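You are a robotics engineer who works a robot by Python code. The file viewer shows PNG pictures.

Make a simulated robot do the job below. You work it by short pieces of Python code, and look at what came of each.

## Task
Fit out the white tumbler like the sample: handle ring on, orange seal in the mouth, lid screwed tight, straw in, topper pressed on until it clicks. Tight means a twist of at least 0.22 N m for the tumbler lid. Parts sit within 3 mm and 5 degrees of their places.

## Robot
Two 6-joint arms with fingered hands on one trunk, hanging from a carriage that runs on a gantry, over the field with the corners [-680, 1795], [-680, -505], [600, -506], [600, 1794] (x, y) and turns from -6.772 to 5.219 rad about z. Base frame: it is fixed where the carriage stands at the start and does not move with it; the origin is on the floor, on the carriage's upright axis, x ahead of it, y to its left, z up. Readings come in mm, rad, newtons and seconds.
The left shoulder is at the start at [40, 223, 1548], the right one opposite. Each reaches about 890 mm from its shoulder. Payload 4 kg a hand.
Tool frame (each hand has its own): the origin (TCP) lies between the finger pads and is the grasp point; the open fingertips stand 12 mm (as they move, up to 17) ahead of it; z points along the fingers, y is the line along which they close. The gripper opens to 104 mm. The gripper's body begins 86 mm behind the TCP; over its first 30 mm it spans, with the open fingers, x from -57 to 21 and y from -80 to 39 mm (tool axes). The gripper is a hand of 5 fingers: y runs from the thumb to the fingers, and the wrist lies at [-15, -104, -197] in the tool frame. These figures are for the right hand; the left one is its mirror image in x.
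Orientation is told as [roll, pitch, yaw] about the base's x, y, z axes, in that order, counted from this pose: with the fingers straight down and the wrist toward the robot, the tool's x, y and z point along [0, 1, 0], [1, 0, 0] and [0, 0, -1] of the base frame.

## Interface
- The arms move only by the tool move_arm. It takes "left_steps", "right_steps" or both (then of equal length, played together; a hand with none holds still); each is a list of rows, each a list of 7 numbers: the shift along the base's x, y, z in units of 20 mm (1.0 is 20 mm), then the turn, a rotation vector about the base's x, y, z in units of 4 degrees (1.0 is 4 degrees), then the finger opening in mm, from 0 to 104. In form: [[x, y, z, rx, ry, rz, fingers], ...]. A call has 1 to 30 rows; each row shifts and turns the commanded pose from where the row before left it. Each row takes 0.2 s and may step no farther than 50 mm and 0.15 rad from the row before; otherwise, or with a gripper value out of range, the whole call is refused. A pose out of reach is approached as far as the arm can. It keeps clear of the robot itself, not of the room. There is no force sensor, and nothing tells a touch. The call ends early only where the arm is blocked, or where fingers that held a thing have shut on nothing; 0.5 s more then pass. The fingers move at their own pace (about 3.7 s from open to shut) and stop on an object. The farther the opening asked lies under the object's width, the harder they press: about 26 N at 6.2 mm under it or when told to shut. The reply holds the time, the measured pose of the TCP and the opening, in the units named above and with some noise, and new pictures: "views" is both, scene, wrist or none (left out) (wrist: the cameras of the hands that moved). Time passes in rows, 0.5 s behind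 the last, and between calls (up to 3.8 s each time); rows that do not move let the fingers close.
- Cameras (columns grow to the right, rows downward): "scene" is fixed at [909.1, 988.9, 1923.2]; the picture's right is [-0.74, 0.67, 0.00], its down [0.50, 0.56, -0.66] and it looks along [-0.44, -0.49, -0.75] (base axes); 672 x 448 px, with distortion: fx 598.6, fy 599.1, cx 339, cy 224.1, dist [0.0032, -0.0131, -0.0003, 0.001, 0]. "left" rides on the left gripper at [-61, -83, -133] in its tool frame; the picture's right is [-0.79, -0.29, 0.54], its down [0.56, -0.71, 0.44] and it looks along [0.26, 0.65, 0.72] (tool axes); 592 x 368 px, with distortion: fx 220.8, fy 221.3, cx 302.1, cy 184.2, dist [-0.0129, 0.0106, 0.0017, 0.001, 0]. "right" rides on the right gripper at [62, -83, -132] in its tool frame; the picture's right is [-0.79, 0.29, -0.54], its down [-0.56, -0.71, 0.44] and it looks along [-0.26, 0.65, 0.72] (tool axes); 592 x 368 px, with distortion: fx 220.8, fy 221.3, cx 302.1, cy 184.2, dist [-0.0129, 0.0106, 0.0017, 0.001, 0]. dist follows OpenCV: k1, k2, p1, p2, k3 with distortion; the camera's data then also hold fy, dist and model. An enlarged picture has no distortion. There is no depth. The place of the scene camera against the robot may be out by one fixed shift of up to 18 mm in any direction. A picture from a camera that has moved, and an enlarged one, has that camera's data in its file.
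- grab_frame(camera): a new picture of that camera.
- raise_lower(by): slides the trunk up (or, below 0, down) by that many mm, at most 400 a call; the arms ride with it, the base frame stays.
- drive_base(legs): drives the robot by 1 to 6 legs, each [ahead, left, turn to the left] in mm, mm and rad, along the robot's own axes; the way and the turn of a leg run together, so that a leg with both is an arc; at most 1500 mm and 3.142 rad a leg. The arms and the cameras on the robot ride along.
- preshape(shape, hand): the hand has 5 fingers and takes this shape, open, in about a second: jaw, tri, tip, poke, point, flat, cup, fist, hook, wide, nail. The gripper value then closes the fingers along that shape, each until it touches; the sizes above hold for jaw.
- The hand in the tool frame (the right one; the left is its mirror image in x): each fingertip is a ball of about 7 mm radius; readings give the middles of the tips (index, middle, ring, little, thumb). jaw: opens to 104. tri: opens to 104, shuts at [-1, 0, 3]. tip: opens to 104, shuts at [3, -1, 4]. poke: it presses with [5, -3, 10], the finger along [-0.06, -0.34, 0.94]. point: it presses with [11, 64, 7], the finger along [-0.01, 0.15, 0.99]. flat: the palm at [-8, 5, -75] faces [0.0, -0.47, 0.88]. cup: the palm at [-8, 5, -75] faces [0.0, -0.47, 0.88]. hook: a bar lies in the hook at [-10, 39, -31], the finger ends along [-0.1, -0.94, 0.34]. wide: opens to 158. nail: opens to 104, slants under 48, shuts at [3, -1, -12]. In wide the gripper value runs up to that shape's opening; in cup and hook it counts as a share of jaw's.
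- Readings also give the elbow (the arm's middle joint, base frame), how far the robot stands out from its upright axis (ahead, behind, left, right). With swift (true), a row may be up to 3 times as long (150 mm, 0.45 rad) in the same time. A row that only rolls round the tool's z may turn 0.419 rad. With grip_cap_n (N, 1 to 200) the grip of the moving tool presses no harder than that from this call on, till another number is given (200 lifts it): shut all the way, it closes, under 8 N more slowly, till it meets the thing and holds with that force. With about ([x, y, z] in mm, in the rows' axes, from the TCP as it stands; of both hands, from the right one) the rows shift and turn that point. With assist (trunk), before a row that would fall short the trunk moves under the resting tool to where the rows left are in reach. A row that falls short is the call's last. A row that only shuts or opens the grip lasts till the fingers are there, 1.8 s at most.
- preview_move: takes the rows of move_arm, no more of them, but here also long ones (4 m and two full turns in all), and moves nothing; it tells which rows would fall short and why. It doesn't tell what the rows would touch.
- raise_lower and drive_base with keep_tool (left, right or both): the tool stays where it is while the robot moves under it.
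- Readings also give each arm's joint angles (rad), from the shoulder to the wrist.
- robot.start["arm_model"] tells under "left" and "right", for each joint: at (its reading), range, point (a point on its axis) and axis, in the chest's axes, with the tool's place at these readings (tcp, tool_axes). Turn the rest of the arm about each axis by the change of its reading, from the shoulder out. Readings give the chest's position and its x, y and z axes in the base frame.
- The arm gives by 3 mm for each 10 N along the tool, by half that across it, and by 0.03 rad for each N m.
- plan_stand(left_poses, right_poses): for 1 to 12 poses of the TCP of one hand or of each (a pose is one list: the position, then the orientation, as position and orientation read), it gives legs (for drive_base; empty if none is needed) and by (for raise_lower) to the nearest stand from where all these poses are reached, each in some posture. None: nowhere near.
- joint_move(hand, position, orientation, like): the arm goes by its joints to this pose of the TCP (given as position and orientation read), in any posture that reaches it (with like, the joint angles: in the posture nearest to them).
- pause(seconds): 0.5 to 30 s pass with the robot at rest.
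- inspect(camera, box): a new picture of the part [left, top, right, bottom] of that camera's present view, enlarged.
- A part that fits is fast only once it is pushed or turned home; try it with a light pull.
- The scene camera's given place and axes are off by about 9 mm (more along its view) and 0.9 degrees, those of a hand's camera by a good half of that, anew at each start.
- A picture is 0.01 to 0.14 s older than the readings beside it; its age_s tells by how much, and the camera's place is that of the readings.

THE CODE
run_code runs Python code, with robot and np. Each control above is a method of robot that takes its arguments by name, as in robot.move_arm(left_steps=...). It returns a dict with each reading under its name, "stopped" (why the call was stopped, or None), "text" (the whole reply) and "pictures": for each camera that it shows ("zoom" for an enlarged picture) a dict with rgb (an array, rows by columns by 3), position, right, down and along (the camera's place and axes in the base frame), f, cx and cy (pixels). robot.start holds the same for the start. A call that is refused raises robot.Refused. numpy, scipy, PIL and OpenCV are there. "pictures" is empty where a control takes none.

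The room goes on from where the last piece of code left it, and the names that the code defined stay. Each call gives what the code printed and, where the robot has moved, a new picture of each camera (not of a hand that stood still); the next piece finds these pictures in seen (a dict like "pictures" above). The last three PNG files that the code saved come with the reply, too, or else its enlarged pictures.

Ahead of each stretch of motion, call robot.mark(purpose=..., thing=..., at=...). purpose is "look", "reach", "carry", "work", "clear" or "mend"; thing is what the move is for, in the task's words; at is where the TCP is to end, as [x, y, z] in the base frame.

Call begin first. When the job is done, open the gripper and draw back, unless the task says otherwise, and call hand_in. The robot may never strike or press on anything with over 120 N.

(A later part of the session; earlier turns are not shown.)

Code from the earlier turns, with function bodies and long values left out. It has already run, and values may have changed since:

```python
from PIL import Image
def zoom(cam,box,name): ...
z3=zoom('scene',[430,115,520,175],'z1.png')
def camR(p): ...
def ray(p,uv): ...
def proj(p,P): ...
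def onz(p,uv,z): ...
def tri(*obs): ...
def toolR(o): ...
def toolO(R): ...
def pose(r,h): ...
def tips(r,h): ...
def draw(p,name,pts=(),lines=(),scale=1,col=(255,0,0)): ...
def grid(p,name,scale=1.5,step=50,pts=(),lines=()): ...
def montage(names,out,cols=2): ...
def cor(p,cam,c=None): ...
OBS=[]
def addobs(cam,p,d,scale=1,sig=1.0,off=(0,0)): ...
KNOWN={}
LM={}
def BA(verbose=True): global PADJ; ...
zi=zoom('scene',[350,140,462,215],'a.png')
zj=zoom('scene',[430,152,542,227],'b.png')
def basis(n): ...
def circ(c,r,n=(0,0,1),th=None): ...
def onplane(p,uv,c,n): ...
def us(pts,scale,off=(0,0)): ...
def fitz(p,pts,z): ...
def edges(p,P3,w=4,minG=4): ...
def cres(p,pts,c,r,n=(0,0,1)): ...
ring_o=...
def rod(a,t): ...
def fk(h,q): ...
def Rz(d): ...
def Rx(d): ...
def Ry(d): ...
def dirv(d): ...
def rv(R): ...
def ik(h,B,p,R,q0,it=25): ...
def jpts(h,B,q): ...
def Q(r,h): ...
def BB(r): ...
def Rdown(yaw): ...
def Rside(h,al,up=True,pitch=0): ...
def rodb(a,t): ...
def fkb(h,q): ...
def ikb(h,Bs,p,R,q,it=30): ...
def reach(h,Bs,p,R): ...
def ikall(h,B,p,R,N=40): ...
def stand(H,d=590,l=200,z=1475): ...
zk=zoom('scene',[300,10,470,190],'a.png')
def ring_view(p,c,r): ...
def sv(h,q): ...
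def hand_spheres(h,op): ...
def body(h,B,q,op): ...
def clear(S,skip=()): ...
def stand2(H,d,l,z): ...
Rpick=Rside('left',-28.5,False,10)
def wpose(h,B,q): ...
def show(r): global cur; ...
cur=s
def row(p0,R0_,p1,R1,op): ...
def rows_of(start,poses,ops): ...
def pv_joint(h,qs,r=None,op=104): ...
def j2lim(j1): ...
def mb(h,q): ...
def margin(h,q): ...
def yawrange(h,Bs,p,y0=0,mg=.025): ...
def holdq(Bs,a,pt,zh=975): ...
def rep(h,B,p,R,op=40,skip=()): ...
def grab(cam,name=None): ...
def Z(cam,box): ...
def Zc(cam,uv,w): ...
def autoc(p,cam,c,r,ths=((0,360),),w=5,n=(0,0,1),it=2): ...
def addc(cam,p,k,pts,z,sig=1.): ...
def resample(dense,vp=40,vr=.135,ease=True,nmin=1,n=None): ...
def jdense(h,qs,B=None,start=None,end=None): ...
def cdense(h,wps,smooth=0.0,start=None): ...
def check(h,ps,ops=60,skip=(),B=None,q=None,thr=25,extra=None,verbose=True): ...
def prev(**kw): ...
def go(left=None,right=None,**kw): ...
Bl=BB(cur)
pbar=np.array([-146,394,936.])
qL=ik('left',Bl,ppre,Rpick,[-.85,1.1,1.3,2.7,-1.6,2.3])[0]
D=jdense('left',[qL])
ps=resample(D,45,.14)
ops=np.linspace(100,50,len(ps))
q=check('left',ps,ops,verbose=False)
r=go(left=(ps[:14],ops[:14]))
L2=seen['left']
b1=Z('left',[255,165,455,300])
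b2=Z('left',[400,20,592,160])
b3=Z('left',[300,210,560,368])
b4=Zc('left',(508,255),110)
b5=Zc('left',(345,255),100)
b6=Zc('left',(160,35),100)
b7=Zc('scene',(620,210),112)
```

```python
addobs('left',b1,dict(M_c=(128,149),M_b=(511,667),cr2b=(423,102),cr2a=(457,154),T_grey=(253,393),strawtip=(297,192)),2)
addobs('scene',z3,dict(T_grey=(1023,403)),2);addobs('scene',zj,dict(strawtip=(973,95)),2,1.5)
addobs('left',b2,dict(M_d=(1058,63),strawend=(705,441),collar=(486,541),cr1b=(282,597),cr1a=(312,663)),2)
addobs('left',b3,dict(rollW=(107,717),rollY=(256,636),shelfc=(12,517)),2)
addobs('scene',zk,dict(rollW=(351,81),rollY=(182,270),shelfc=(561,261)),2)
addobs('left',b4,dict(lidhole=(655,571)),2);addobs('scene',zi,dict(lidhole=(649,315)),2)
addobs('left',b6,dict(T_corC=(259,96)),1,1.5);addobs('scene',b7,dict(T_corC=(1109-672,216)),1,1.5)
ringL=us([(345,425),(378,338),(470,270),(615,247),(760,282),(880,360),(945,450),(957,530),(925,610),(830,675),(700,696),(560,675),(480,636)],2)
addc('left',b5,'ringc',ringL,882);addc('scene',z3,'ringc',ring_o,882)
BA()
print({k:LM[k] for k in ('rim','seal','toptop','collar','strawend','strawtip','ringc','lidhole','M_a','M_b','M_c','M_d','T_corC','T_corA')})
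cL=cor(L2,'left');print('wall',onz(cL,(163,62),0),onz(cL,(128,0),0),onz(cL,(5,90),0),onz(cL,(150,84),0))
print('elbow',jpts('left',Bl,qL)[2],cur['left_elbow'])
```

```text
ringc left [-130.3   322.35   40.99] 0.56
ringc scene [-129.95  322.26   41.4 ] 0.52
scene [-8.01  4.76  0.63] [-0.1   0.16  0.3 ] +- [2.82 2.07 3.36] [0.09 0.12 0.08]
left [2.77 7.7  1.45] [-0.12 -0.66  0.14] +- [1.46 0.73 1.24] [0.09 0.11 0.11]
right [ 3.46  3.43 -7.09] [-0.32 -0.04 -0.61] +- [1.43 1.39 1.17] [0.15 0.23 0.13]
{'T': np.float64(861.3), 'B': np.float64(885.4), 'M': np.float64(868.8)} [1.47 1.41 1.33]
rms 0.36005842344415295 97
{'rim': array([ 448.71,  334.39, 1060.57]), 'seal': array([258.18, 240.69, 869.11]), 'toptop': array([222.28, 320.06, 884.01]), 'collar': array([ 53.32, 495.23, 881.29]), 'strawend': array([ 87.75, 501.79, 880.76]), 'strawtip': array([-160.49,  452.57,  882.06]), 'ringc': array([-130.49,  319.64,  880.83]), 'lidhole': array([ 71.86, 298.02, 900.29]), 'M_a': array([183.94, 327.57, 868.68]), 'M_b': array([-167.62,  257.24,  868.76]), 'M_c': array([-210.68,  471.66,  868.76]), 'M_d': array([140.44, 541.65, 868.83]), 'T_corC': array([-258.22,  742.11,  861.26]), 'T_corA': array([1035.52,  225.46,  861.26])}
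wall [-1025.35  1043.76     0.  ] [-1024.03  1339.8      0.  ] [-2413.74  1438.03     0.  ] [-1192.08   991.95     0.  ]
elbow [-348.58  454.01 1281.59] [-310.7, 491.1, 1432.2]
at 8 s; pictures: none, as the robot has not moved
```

```python
def vline(obs):
    A=[];b=[]
    for p,uv in obs:
        o,v=ray(p,uv);n=np.array([v[1],-v[0]]);n/=np.linalg.norm(n);A.append(n);b.append(n@o[:2])
    x=np.linalg.lstsq(np.array(A),np.array(b),rcond=None)[0];return x,np.array(A)@x-b
c3=cor(z3,'scene');cb5=cor(b5,'left')
x,e=vline([(c3,q) for q in us([(955,204),(885,480)],2)]+[(cb5,q) for q in us([(346.5,160),(282,400)],2)]);print(x,e)
o,v=ray(c3,(477,102));t=(x-o[:2])@v[:2]/(v[:2]@v[:2]);print('top',o+t*v,'rel',x-LM['ringc'][:2],np.linalg.norm(x-LM['ringc'][:2]),np.degrees(np.arctan2(*(x-LM['ringc'][:2])[::-1])))
TUM=LM['rim'].copy()
pbar=np.r_[x,934.];ppre=pbar-35*Rpick[:,2]+[0,0,8]
qL=ik('left',Bl,ppre,Rpick,qL)[0]
ps=resample(jdense('left',[qL]),45,.14);ops=np.linspace(76,50,len(ps));check('left',ps,ops,verbose=False)
robot.mark(purpose='reach',thing='handle ring',at=pbar.tolist())
r=go(left=(ps,ops));r3=r
for h in ('left','right'): print(wpose(h,Bl,Q(r,h))[0],{k:round(v) for k,v in clear(body(h,Bl,Q(r,h),r[h+'_opening'])).items() if v<90})
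```

```text
[-143.57  393.  ] [-0.11  0.11  0.16 -0.16]
top [-143.59  393.05  956.71] rel [-13.08  73.37] 74.52251072053679 100.10974914507297
stopped: None t 11.7 base [-137.2  -25.1   16.9 1547.1]
left [-175.1, 411.0, 1071.5] [1.402, -0.002, -2.068] open 49.6 [-0.78  1.03  1.19  2.6  -1.71  2.28]
right [473.5, 223.9, 1236.9] [1.359, 0.002, 0.501] open 103.9 [ 0.67 -0.17  1.06  1.15 -1.09  0.16]
 err left [-0.87  1.65  1.32] [-0.26 -0.23  0.01]
[-174.46  410.78  948.46] {'table': 32, 'bar': 26, 'ring': 62, 'straw': 49}
[ 474.27  222.9  1113.79] {'tum': 75}
at 12 s; pictures: scene, left
```

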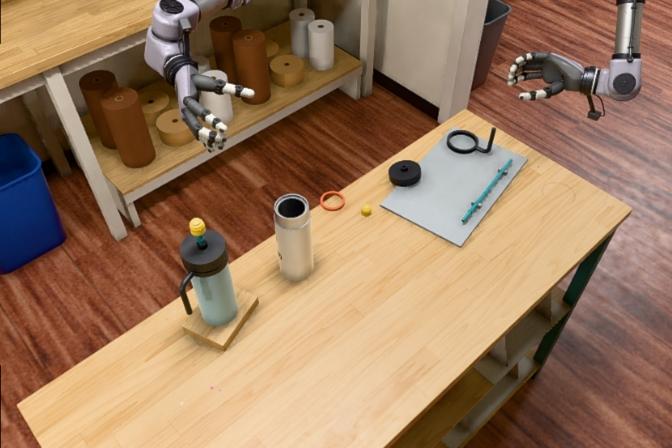

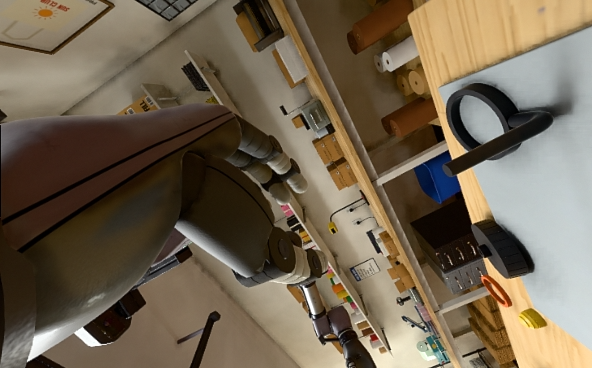

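```python
L3=seen['left']
d1=Z('left',[360,30,592,185]);draw(d1,'a.png',scale=2)
d2=Z('left',[420,205,592,345]);draw(d2,'b.png',scale=2)
d3=Z('scene',[495,35,645,135]);draw(d3,'c.png',proj(cor(d3,'scene'),np.vstack([tips(cur,'left'),jpts('left',BB(cur),Q(cur,'left'))[4],cor(L3,'left')['position']])),scale=2)
r=robot.raise_lower(by=-122);show(r);r4=r
```

```text
stopped: None t 13.8 base [-137.3  -24.6   16.9 1425.9]
left [-175.0, 410.5, 949.5] [1.406, 0.002, -2.069] open 49.7 [-0.78  1.03  1.2   2.6  -1.71  2.28]
right [473.6, 224.0, 1115.6] [1.359, 0.0, 0.502] open 103.9 [ 0.67 -0.17  1.06  1.15 -1.09  0.16]
at 14 s; pictures: scene, right, left, a.png, b.png, c.png
```

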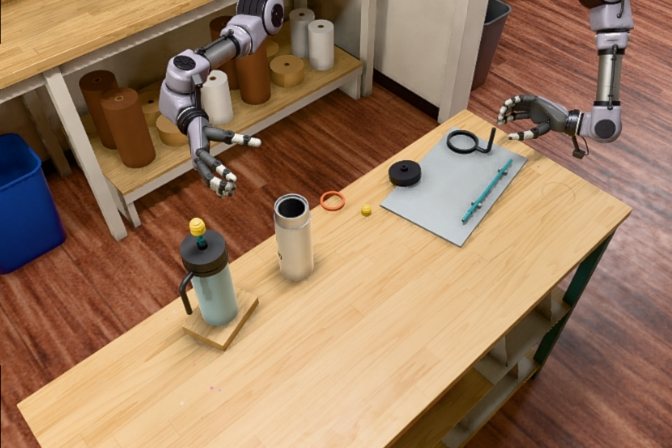

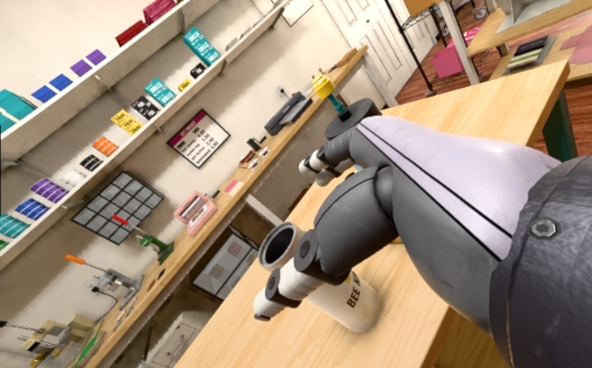

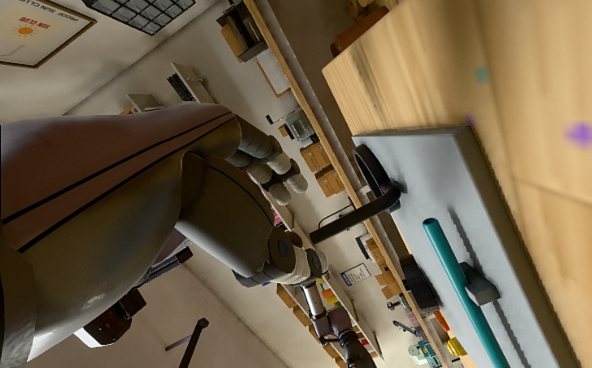

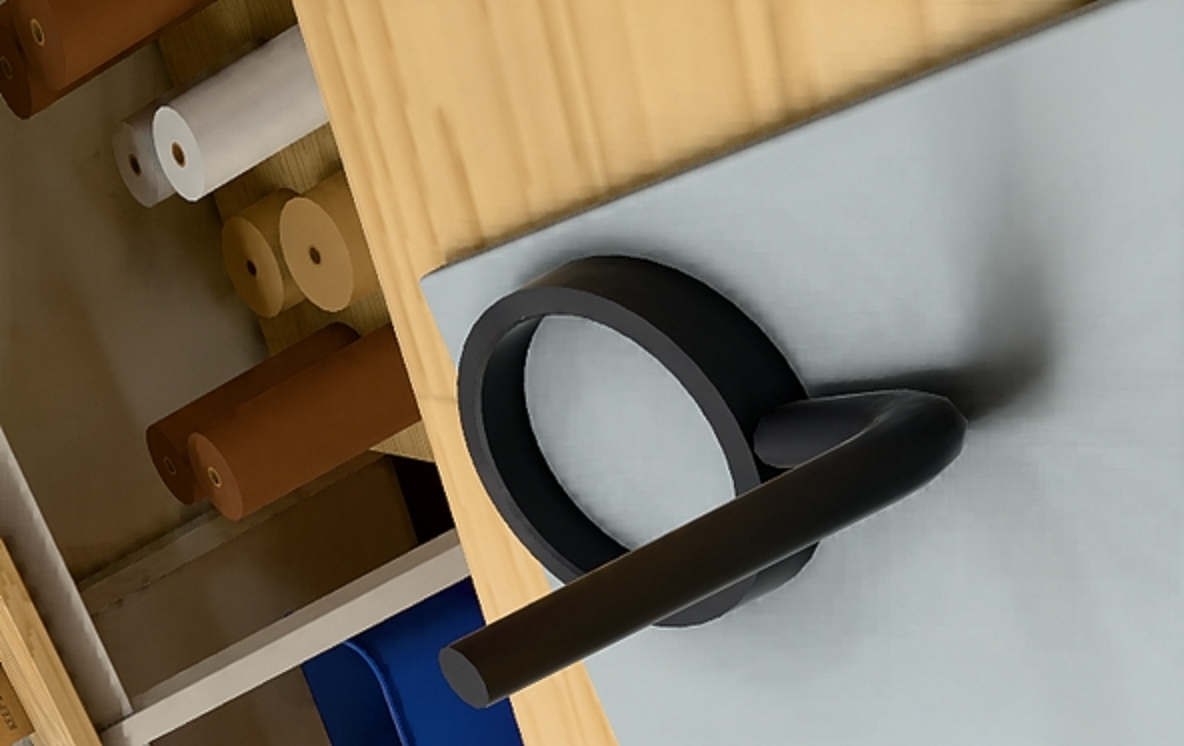

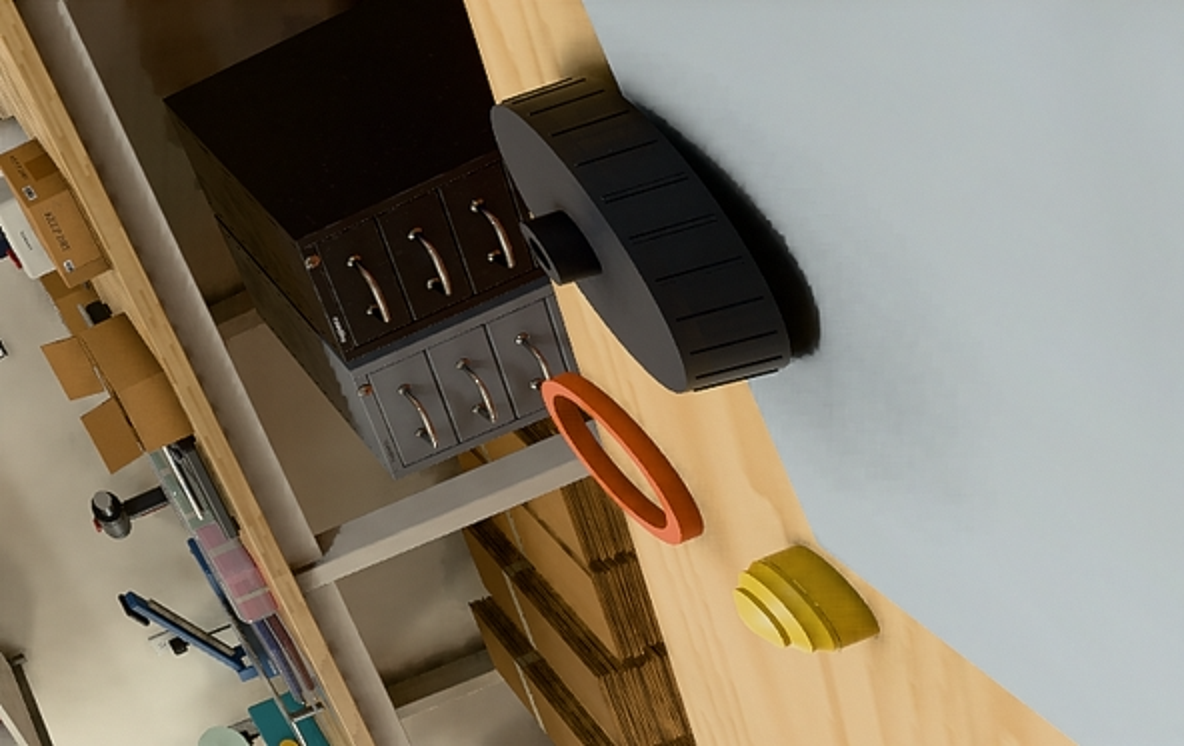

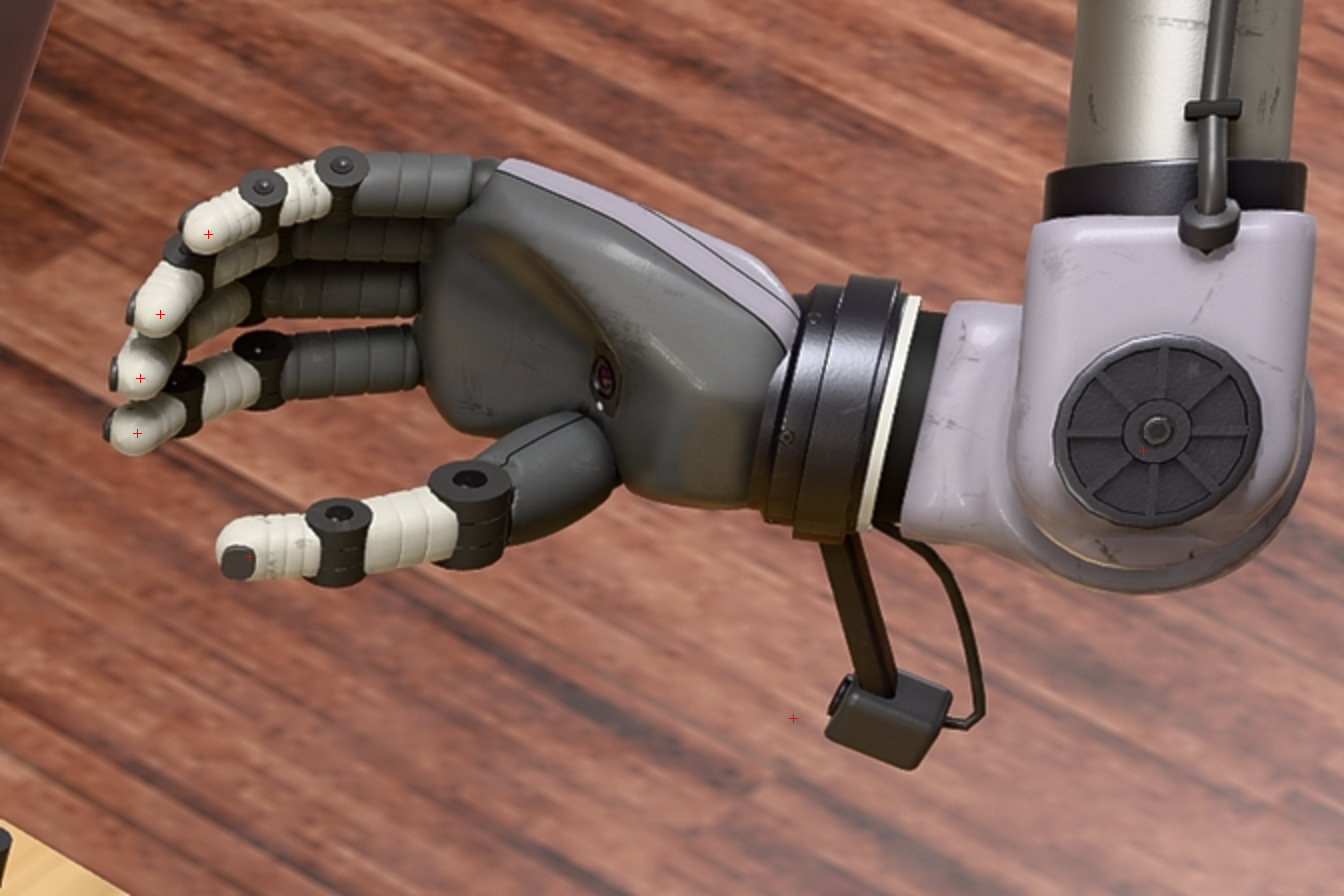

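```python
L4=seen['left'];R4=seen['right']
addobs('left',d1,dict(M_b=(420,279),rollW=(179,154),rollY=(316,255),rollW2=(135,164),bartop=(465,677)),2)
addobs('scene',zk,dict(rollW2=(257,22)),2);addobs('scene',z3,dict(bartop=(955,204)),2)
addobs('left',d2,dict(lidhole=(540,251),toptop=(757,616)),2,1.5)
t3=tips(r3,'left')
addobs('scene',d3,dict(K_a0=(136,428),K_a1=(142,372),K_a2=(160,307),K_a3=(210,227),K_a4=(247,547)),2,3)
for i in range(5): KNOWN[f'K_a{i}']=t3[i]
e1=Z('left',[250,120,450,270]);draw(e1,'a.png',scale=2)
e2=Z('left',[400,40,592,170]);draw(e2,'m1.png')
e3=Z('right',[235,200,355,280]);draw(e3,'m2.png')
e4=Z('right',[290,60,400,130]);draw(e4,'m3.png')
e5=Z('right',[472,20,592,100]);draw(e5,'m4.png');montage(['m1.png','m2.png','m3.png','m4.png'],'b.png')
e6=Z('scene',[170,120,290,200]);draw(e6,'c.png',proj(cor(e6,'scene'),tips(cur,'right')),scale=1.5)
```

```text
at 14 s; pictures: a.png, b.png, c.png
```

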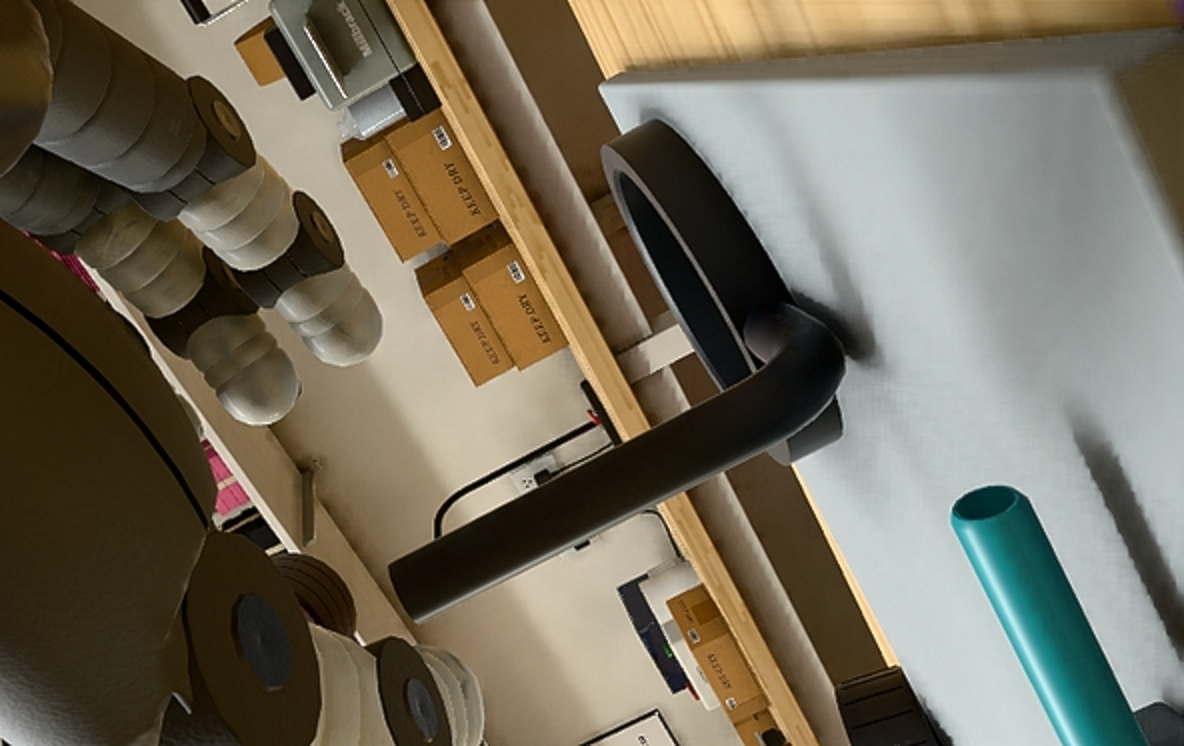

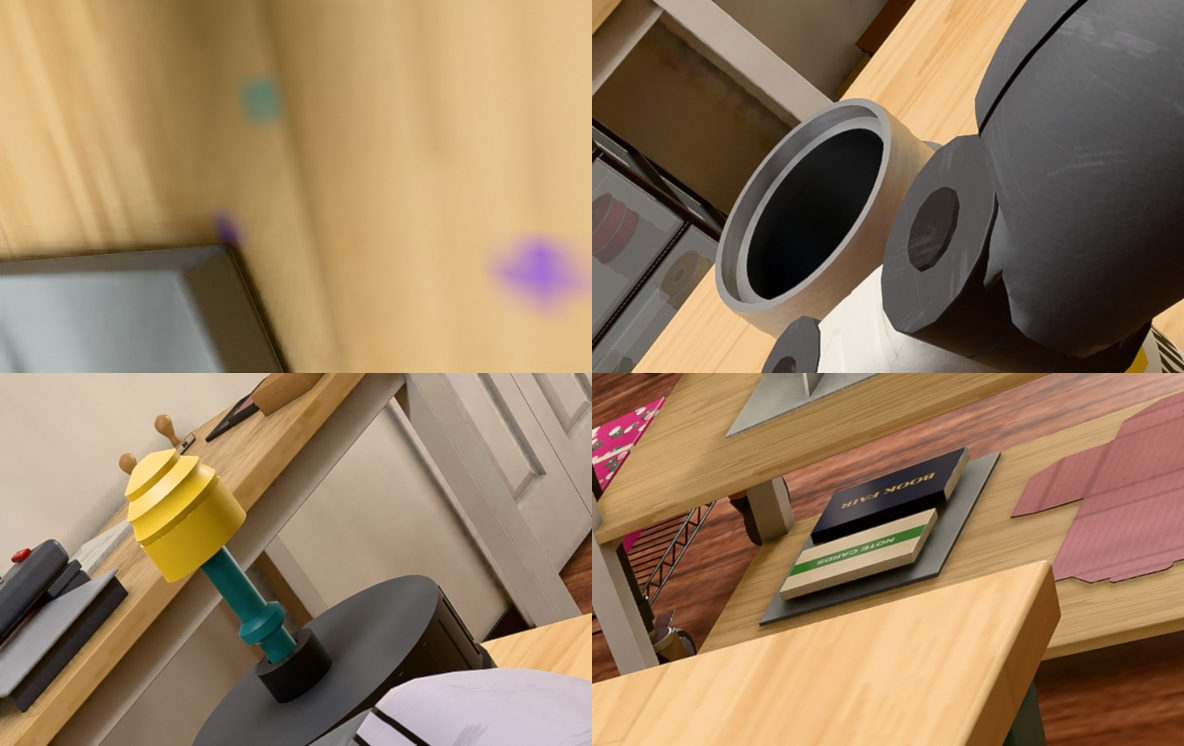

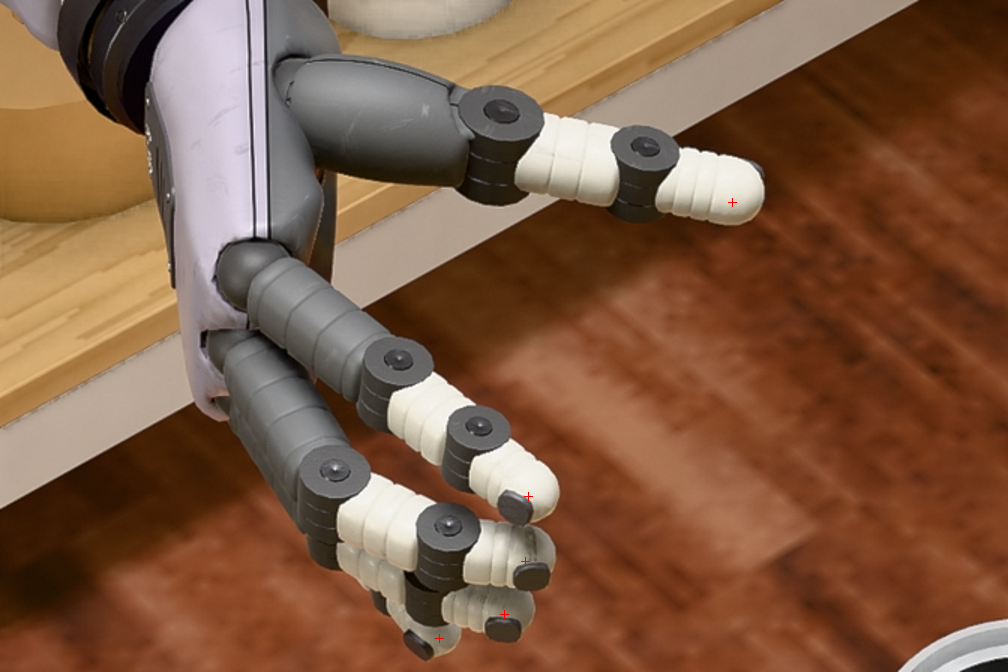

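```python
addobs('left',e1,dict(M_b=(599,84),bartop=(401,595),strawtip=(987,503),K_b0=(341,323),K_b1=(258,382)),2,1.5)
for o in OBS[-2:]: o['sig']*=2.5
t4=tips(r4,'left');KNOWN['K_b0']=t4[0];KNOWN['K_b1']=t4[1]
addobs('left',e2,dict(T_teal=(260,99),T_purple=(541,272)),1,4)
addobs('right',e4,dict(stop=(149,472),sboss=(283,657)),1,2,(0,373))
addobs('right',e5,dict(T_corA=(1049,560),tray=(725,436),tray2=(809,398)),1,1.5,(592,373))
rimR4=us([(716,275),(722,230),(760,165),(810,118),(858,98),(885,110),(893,140),(880,195),(845,250),(800,291),(750,313),(725,302)],1,(592,0))
addc('right',e3,'rim',rimR4,1061,1.5)
t4r=tips(r4,'right');addobs('scene',e6,dict(K_c4=(732,191),K_c0=(527,490),K_c1=(524,556),K_c2=(506,610)),1.5,3)
for i in (0,1,2,4): KNOWN[f'K_c{i}']=t4r[i]
BA()
print({k:LM[k] for k in ('rim','seal','toptop','collar','strawend','strawtip','ringc','lidhole','bartop','stop','sboss')})
p,R=pose(cur,'left');print('bar top in tool',R.T@(LM['bartop']-p));print(cur['left_fingertips'])
for k in ('K_b0','K_b1'): print(proj(cor(e1,'left'),KNOWN[k])*2)
print(proj(cor(d3,'scene'),t3)*2,proj(cor(e6,'scene'),t4r)*1.5)
print({k:v[:3] for k,v in PADJ.items()}.values())
```

```text
rim right [448.91 331.28  33.34] 1.15
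scene [-6.52 -0.39  0.57] [-0.37  0.1   0.07] +- [2.4  1.87 1.76] [0.08 0.11 0.05]
left [2.47 8.67 2.15] [-0.13 -0.64 -0.18] +- [0.67 0.5  0.54] [0.08 0.09 0.09]
right [ 3.47  2.13 -6.87] [-0.37 -0.19 -0.72] +- [1.12 1.01 0.77] [0.13 0.16 0.1 ]
{'T': np.float64(860.6), 'B': np.float64(884.9), 'M': np.float64(867.5)} [0.58 0.67 0.6 ]
rms 18.307045407409582 130
  bad ('left', np.float64(-28.1), np.float64(590.4), np.float64(1149.1)) rollW [153.19   0.78]
  bad ('left', np.float64(-28.1), np.float64(590.4), np.float64(1149.1)) rollY [147.13   0.7 ]
  bad ('scene', np.float64(909.1), np.float64(988.9), np.float64(1923.2)) rollW [  0.58 131.14]
  bad ('scene', np.float64(909.1), np.float64(988.9), np.float64(1923.2)) rollY [  0.72 103.39]
  bad ('left', np.float64(-258.7), np.float64(549.9), np.float64(1032.5)) M_b [3.25 0.64]
  bad ('left', np.float64(-258.7), np.float64(549.9), np.float64(1032.5)) rollW [-15.19  -4.24]
  bad ('left', np.float64(-258.7), np.float64(549.9), np.float64(1032.5)) rollY [-20.3  -21.11]
  bad ('left', np.float64(-258.7), np.float64(549.9), np.float64(1032.5)) rollW2 [-113.69   -0.26]
  bad ('left', np.float64(-258.7), np.float64(549.9), np.float64(1032.5)) toptop [0.48 3.15]
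{'rim': array([ 449.12,  335.44, 1060.19]), 'seal': array([259.03, 240.91, 867.56]), 'toptop': array([222.7 , 320.14, 882.37]), 'collar': array([ 53.23, 495.25, 880.6 ]), 'strawend': array([ 87.64, 501.96, 880.11]), 'strawtip': array([-160.71,  451.32,  880.16]), 'ringc': array([-129.27,  319.11,  880.05]), 'lidhole': array([ 73.  , 298.01, 899.19]), 'bartop': array([-143.08,  392.19,  955.61]), 'stop': array([ 645.73,  330.62, 1162.03]), 'sboss': array([ 645.5 ,  330.88, 1103.32])}
bar top in tool [12.06  0.83 35.29]
[[-8.1, 32.2, 3.9], [10.0, 32.5, 4.1], [29.3, 32.5, -0.2], [49.8, 33.2, -12.3], [-0.1, -33.2, 3.2]]
[[346.26 323.62]]
[[263.24 381.19]]
[[144.28 431.28]
 [147.19 376.16]
 [167.34 312.03]
 [215.83 232.7 ]
 [255.69 555.3 ]] [[527.92 491.47]
 [524.75 556.75]
 [503.68 609.26]
 [439.6  632.32]
 [733.68 196.13]]
dict_values([array([ 0.15, -0.  ,  0.16]), array([-0.1 ,  0.26, -0.79]), array([-0.22, -0.3 ,  0.2 ]), array([0.53, 0.01, 0.12]), array([-0.26,  0.1 ,  0.13]), array([-0.15,  0.01,  0.03]), array([ 0.09,  0.12, -0.03]), array([ 0.1 , -0.1 , -0.06])])
at 14 s; pictures: none, as the robot has not moved
```

```python
OBS[:]=[o for o in OBS if not(o['k'].startswith('roll') and abs(o['o'][0]+258.7)<1)]
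for k in ('rollW','rollY','rollW2'): LM.pop(k,None)
BA()
print({k:LM[k] for k in ('rim','seal','toptop','collar','strawend','strawtip','ringc','lidhole','bartop','stop','sboss')})
p,R=pose(cur,'left');print('bar top in tool',R.T@(LM['bartop']-p))
TUM=LM['rim'].copy()
WORLD={'tum':(*TUM[:2],38,861,TUM[2]),'sample':(646,331,42,861,1097),'stop':(646,331,13,861,1163),'board':(646,329,80,861,886),'lid':(73,300,40,861,900),'topper':(223,320,13,861,884),'seal':(259,241,31,861,870),'bar':(*LM['bartop'][:2],6,861,956),'ring':(*LM['ringc'][:2],42,861,881)}
STRAW=[LM['strawend'],LM['strawtip']]
pg=np.r_[LM['bartop'][:2],931.]-2*Rpick[:,2]
for z in (925,931,941,955): print(Rpick.T@(np.r_[LM['bartop'][:2],z]-pg))
ps=resample(cdense('left',[(pg,Rpick)]),10);check('left',ps,30)
```

```text
scene [-7.03  5.52  1.42] [-0.11  0.11  0.29] +- [2.31 1.65 1.66] [0.07 0.1  0.05]
left [3.18 7.63 2.4 ] [-0.16 -0.65  0.1 ] +- [0.63 0.47 0.49] [0.07 0.08 0.08]
right [ 3.54  2.94 -6.82] [-0.38 -0.04 -0.71] +- [1.09 0.99 0.75] [0.13 0.16 0.09]
{'T': np.float64(860.2), 'B': np.float64(884.4), 'M': np.float64(867.6)} [0.55 0.65 0.55]
rms 0.39282933557214383 126
{'rim': array([ 449.11,  334.59, 1059.56]), 'seal': array([258.69, 240.68, 867.98]), 'toptop': array([222.71, 319.97, 882.73]), 'collar': array([ 53.68, 495.13, 880.04]), 'strawend': array([ 88.12, 501.72, 879.53]), 'strawtip': array([-160.83,  451.79,  879.67]), 'ringc': array([-130.  ,  319.37,  879.51]), 'lidhole': array([ 72.36, 297.98, 899.12]), 'bartop': array([-143.46,  392.78,  955.12]), 'stop': array([ 645.48,  329.5 , 1161.09]), 'sboss': array([ 645.31,  329.77, 1102.45])}
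bar top in tool [11.48  0.49 34.76]
[-5.91  0.    3.04]
[0. 0. 2.]
[9.85 0.   0.26]
[23.64  0.   -2.17]
0 [-171.  408.  947.] [-0.77  1.02  1.2   2.59 -1.7   2.28] e0.000 dq0.01 sv0.24 m0.27 {'bar': 20}
1 [-164.  404.  943.] [-0.75  1.01  1.21  2.57 -1.69  2.3 ] e0.000 dq0.02 sv0.24 m0.29 {'table': 25, 'bar': 14}
2 [-156.  400.  938.] [-0.74  0.99  1.22  2.55 -1.67  2.33] e0.000 dq0.02 sv0.25 m0.31 {'table': 20, 'bar': 10}
3 [-149.  396.  934.] [-0.72  0.98  1.24  2.54 -1.66  2.35] e0.000 dq0.02 sv0.25 m0.33 {'table': 16, 'bar': 7}
4 [-145.  394.  931.] [-0.71  0.97  1.24  2.53 -1.65  2.36] e0.000 dq0.01 sv0.25 m0.34 {'table': 14, 'bar': 7}
at 14 s; pictures: none, as the robot has not moved
```

```python
pg=np.r_[LM['bartop'][:2],936.]-2.5*Rpick[:,2]
ps=resample(cdense('left',[(pg,Rpick)]),10)
robot.mark(purpose='reach',thing='handle ring',at=pg.tolist())
r=go(left=(ps,np.linspace(44,22,len(ps))))
p,R=pose(cur,'left');print([R.T@(np.r_[LM['bartop'][:2],z]-p) for z in (929,936,946,955)],cur['left_fingertips'])
f1=Z('left',[240,140,420,280]);draw(f1,'a.png',proj(cor(f1,'left'),np.vstack([tips(cur,'left'),LM['bartop']])),scale=1.5)
f2=Z('scene',[435,100,547,175]);draw(f2,'b.png',proj(cor(f2,'scene'),tips(cur,'left')),scale=1.5)
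```

```text
stopped: None t 15.2 base [-137.4  -24.6   16.9 1425.8]
left [-145.7, 394.7, 935.7] [1.393, -0.006, -2.072] open 22.4 [-0.72  0.99  1.25  2.54 -1.65  2.36]
right [473.0, 222.6, 1115.9] [1.36, 0.002, 0.501] open 103.9 [ 0.67 -0.17  1.06  1.15 -1.09  0.16]
 err left [-0.08  0.75 -0.73] [-0.21  0.33 -0.22]
[array([-6.09,  0.57,  4.03]), array([0.8 , 0.61, 2.79]), array([10.64,  0.67,  1.02]), array([19.5 ,  0.73, -0.57])] [[-6.6, 14.1, 2.8], [10.6, 18.3, 2.8], [26.9, 18.1, 0.3], [46.6, 18.4, -11.8], [-0.3, -10.6, 0.4]]
at 15 s; pictures: scene, left, a.png, b.png
```

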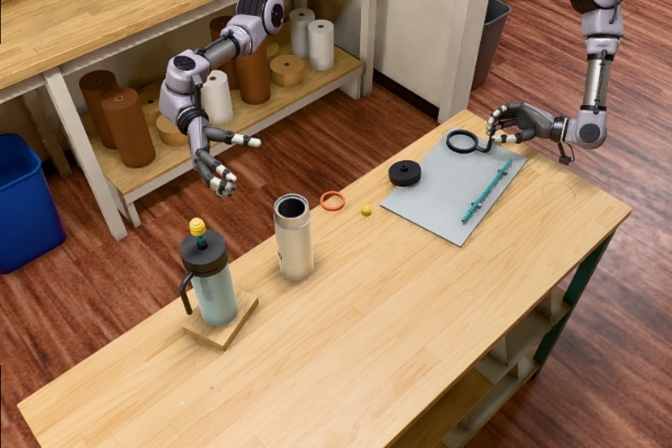

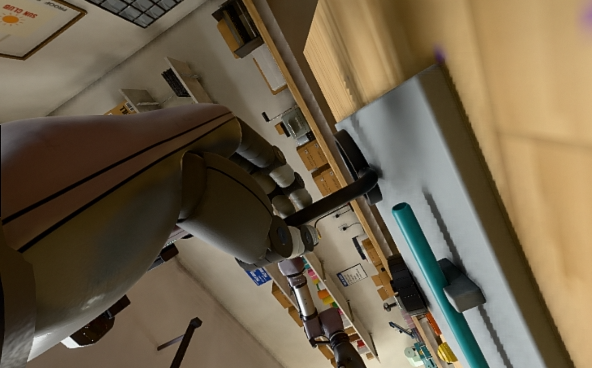

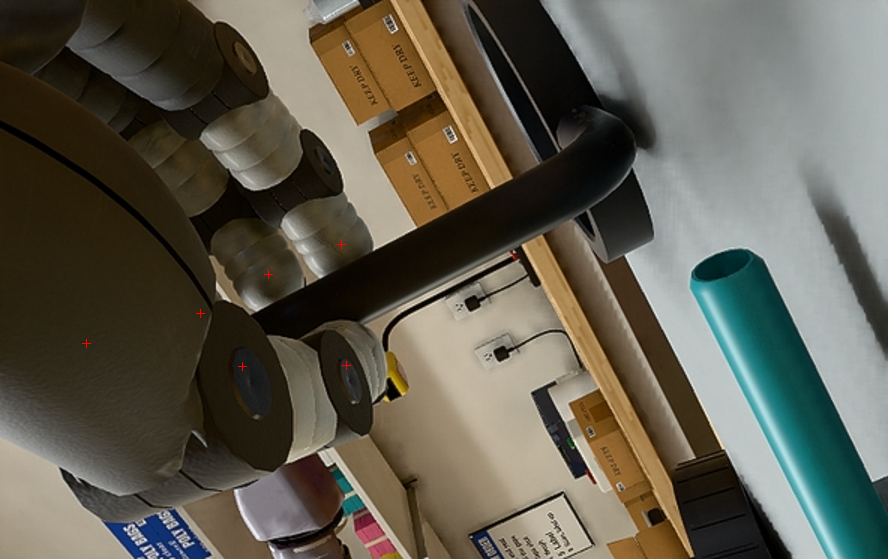

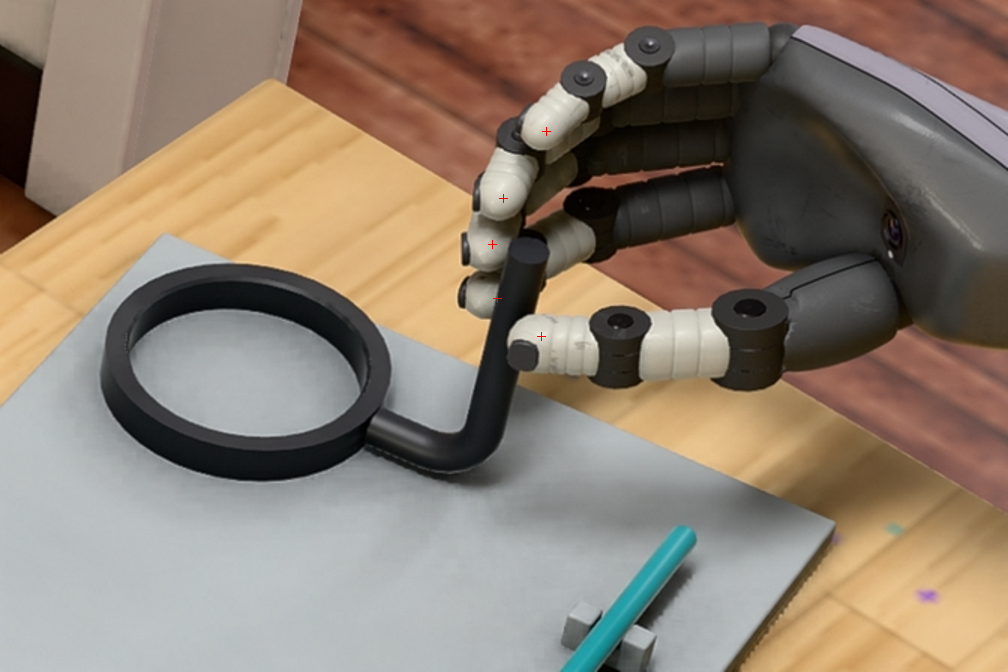

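```python
def grip(h,op,n=1,**kw):
    r=robot.move_arm(**{h+'_steps':[[0,0,0,0,0,0,op]]*n},**kw);show(r);print(r[h+'_fingertips']);return r
r=grip('left',0)
f1=Z('left',[240,110,420,280]);draw(f1,'a.png',scale=1.5)
f2=Z('scene',[435,100,547,175]);draw(f2,'b.png',lines=[proj(cor(f2,'scene'),circ(LM['ringc'],41.4))],scale=1.5)
```

```text
stopped: None t 17.5 base [-137.3  -24.6   16.9 1425.8]
left [-144.8, 395.5, 935.8] [1.393, -0.008, -2.072] open 2.8 [-0.72  0.99  1.25  2.54 -1.66  2.36]
right [473.0, 222.6, 1115.8] [1.36, 0.002, 0.501] open 103.9 [ 0.67 -0.17  1.06  1.15 -1.09  0.16]
[[-6.4, 9.9, 5.1], [10.4, 10.9, 3.7], [26.5, 3.4, 0.8], [44.1, 4.7, -11.9], [0.3, -10.0, 1.9]]
at 17 s; pictures: scene, left, a.png, b.png
```

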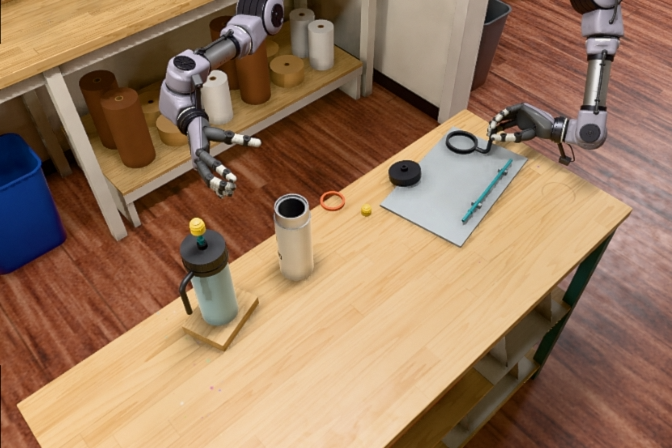

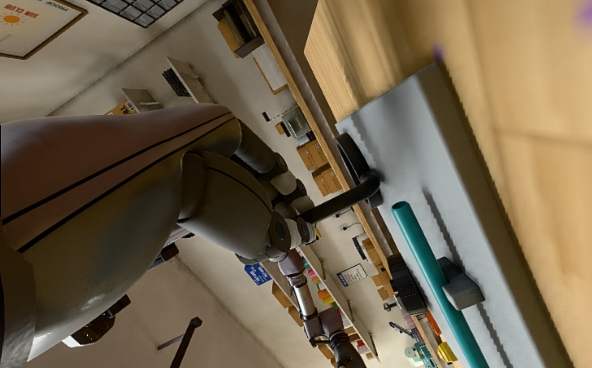

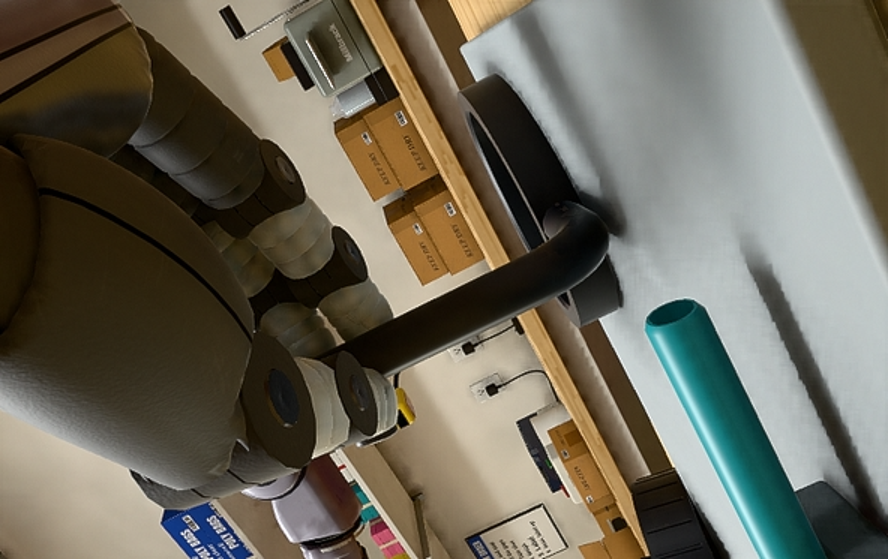

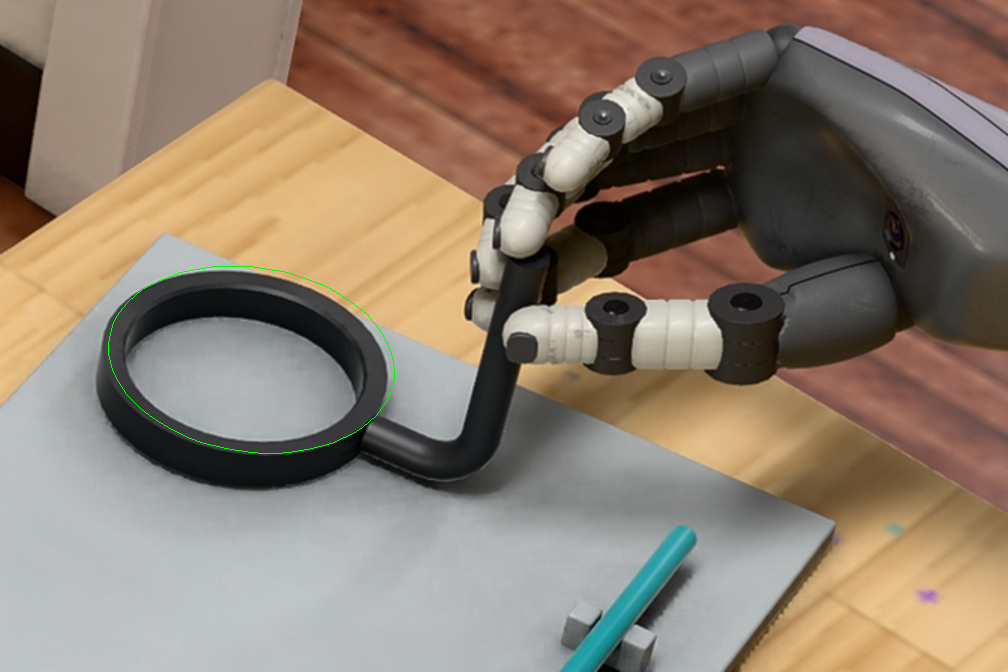

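```python
cf2=cor(f2,'scene');cf1=cor(f1,'left')
x,e=vline([(cf2,q) for q in us([(519,295),(490,400)],1.5)]+[(cf1,q) for q in us([(405,341),(540,274)],1.5)]);print(x,e)
p,R=pose(cur,'left');print([R.T@(np.r_[x,z]-p) for z in (929,936,946,955)])
print(fitz(cf2,us([(104,345),(135,298),(240,272),(330,295),(386,375),(345,440),(255,458),(160,437)],1.5),879.5))
f3=Z('scene',[435,100,547,175]);draw(f3,'b.png',proj(cor(f3,'scene'),tips(cur,'left')),scale=4);Image.open('b.png').crop((1100,350,1900,1150)).save('b.png')
f4=Z('left',[245,175,345,245]);draw(f4,'a.png',proj(cor(f4,'left'),tips(cur,'left')),scale=1.5)
```

```text
[-141.34  392.9 ] [-0.4   0.4  -0.17  0.17]
[array([-5.94,  0.57,  5.42]), array([0.95, 0.62, 4.19]), array([10.79,  0.7 ,  2.42]), array([19.65,  0.77,  0.82])]
(array([-126.58,  319.75,   41.47]), np.float64(1.3609036615143069))
at 17 s; pictures: b.png, a.png
```

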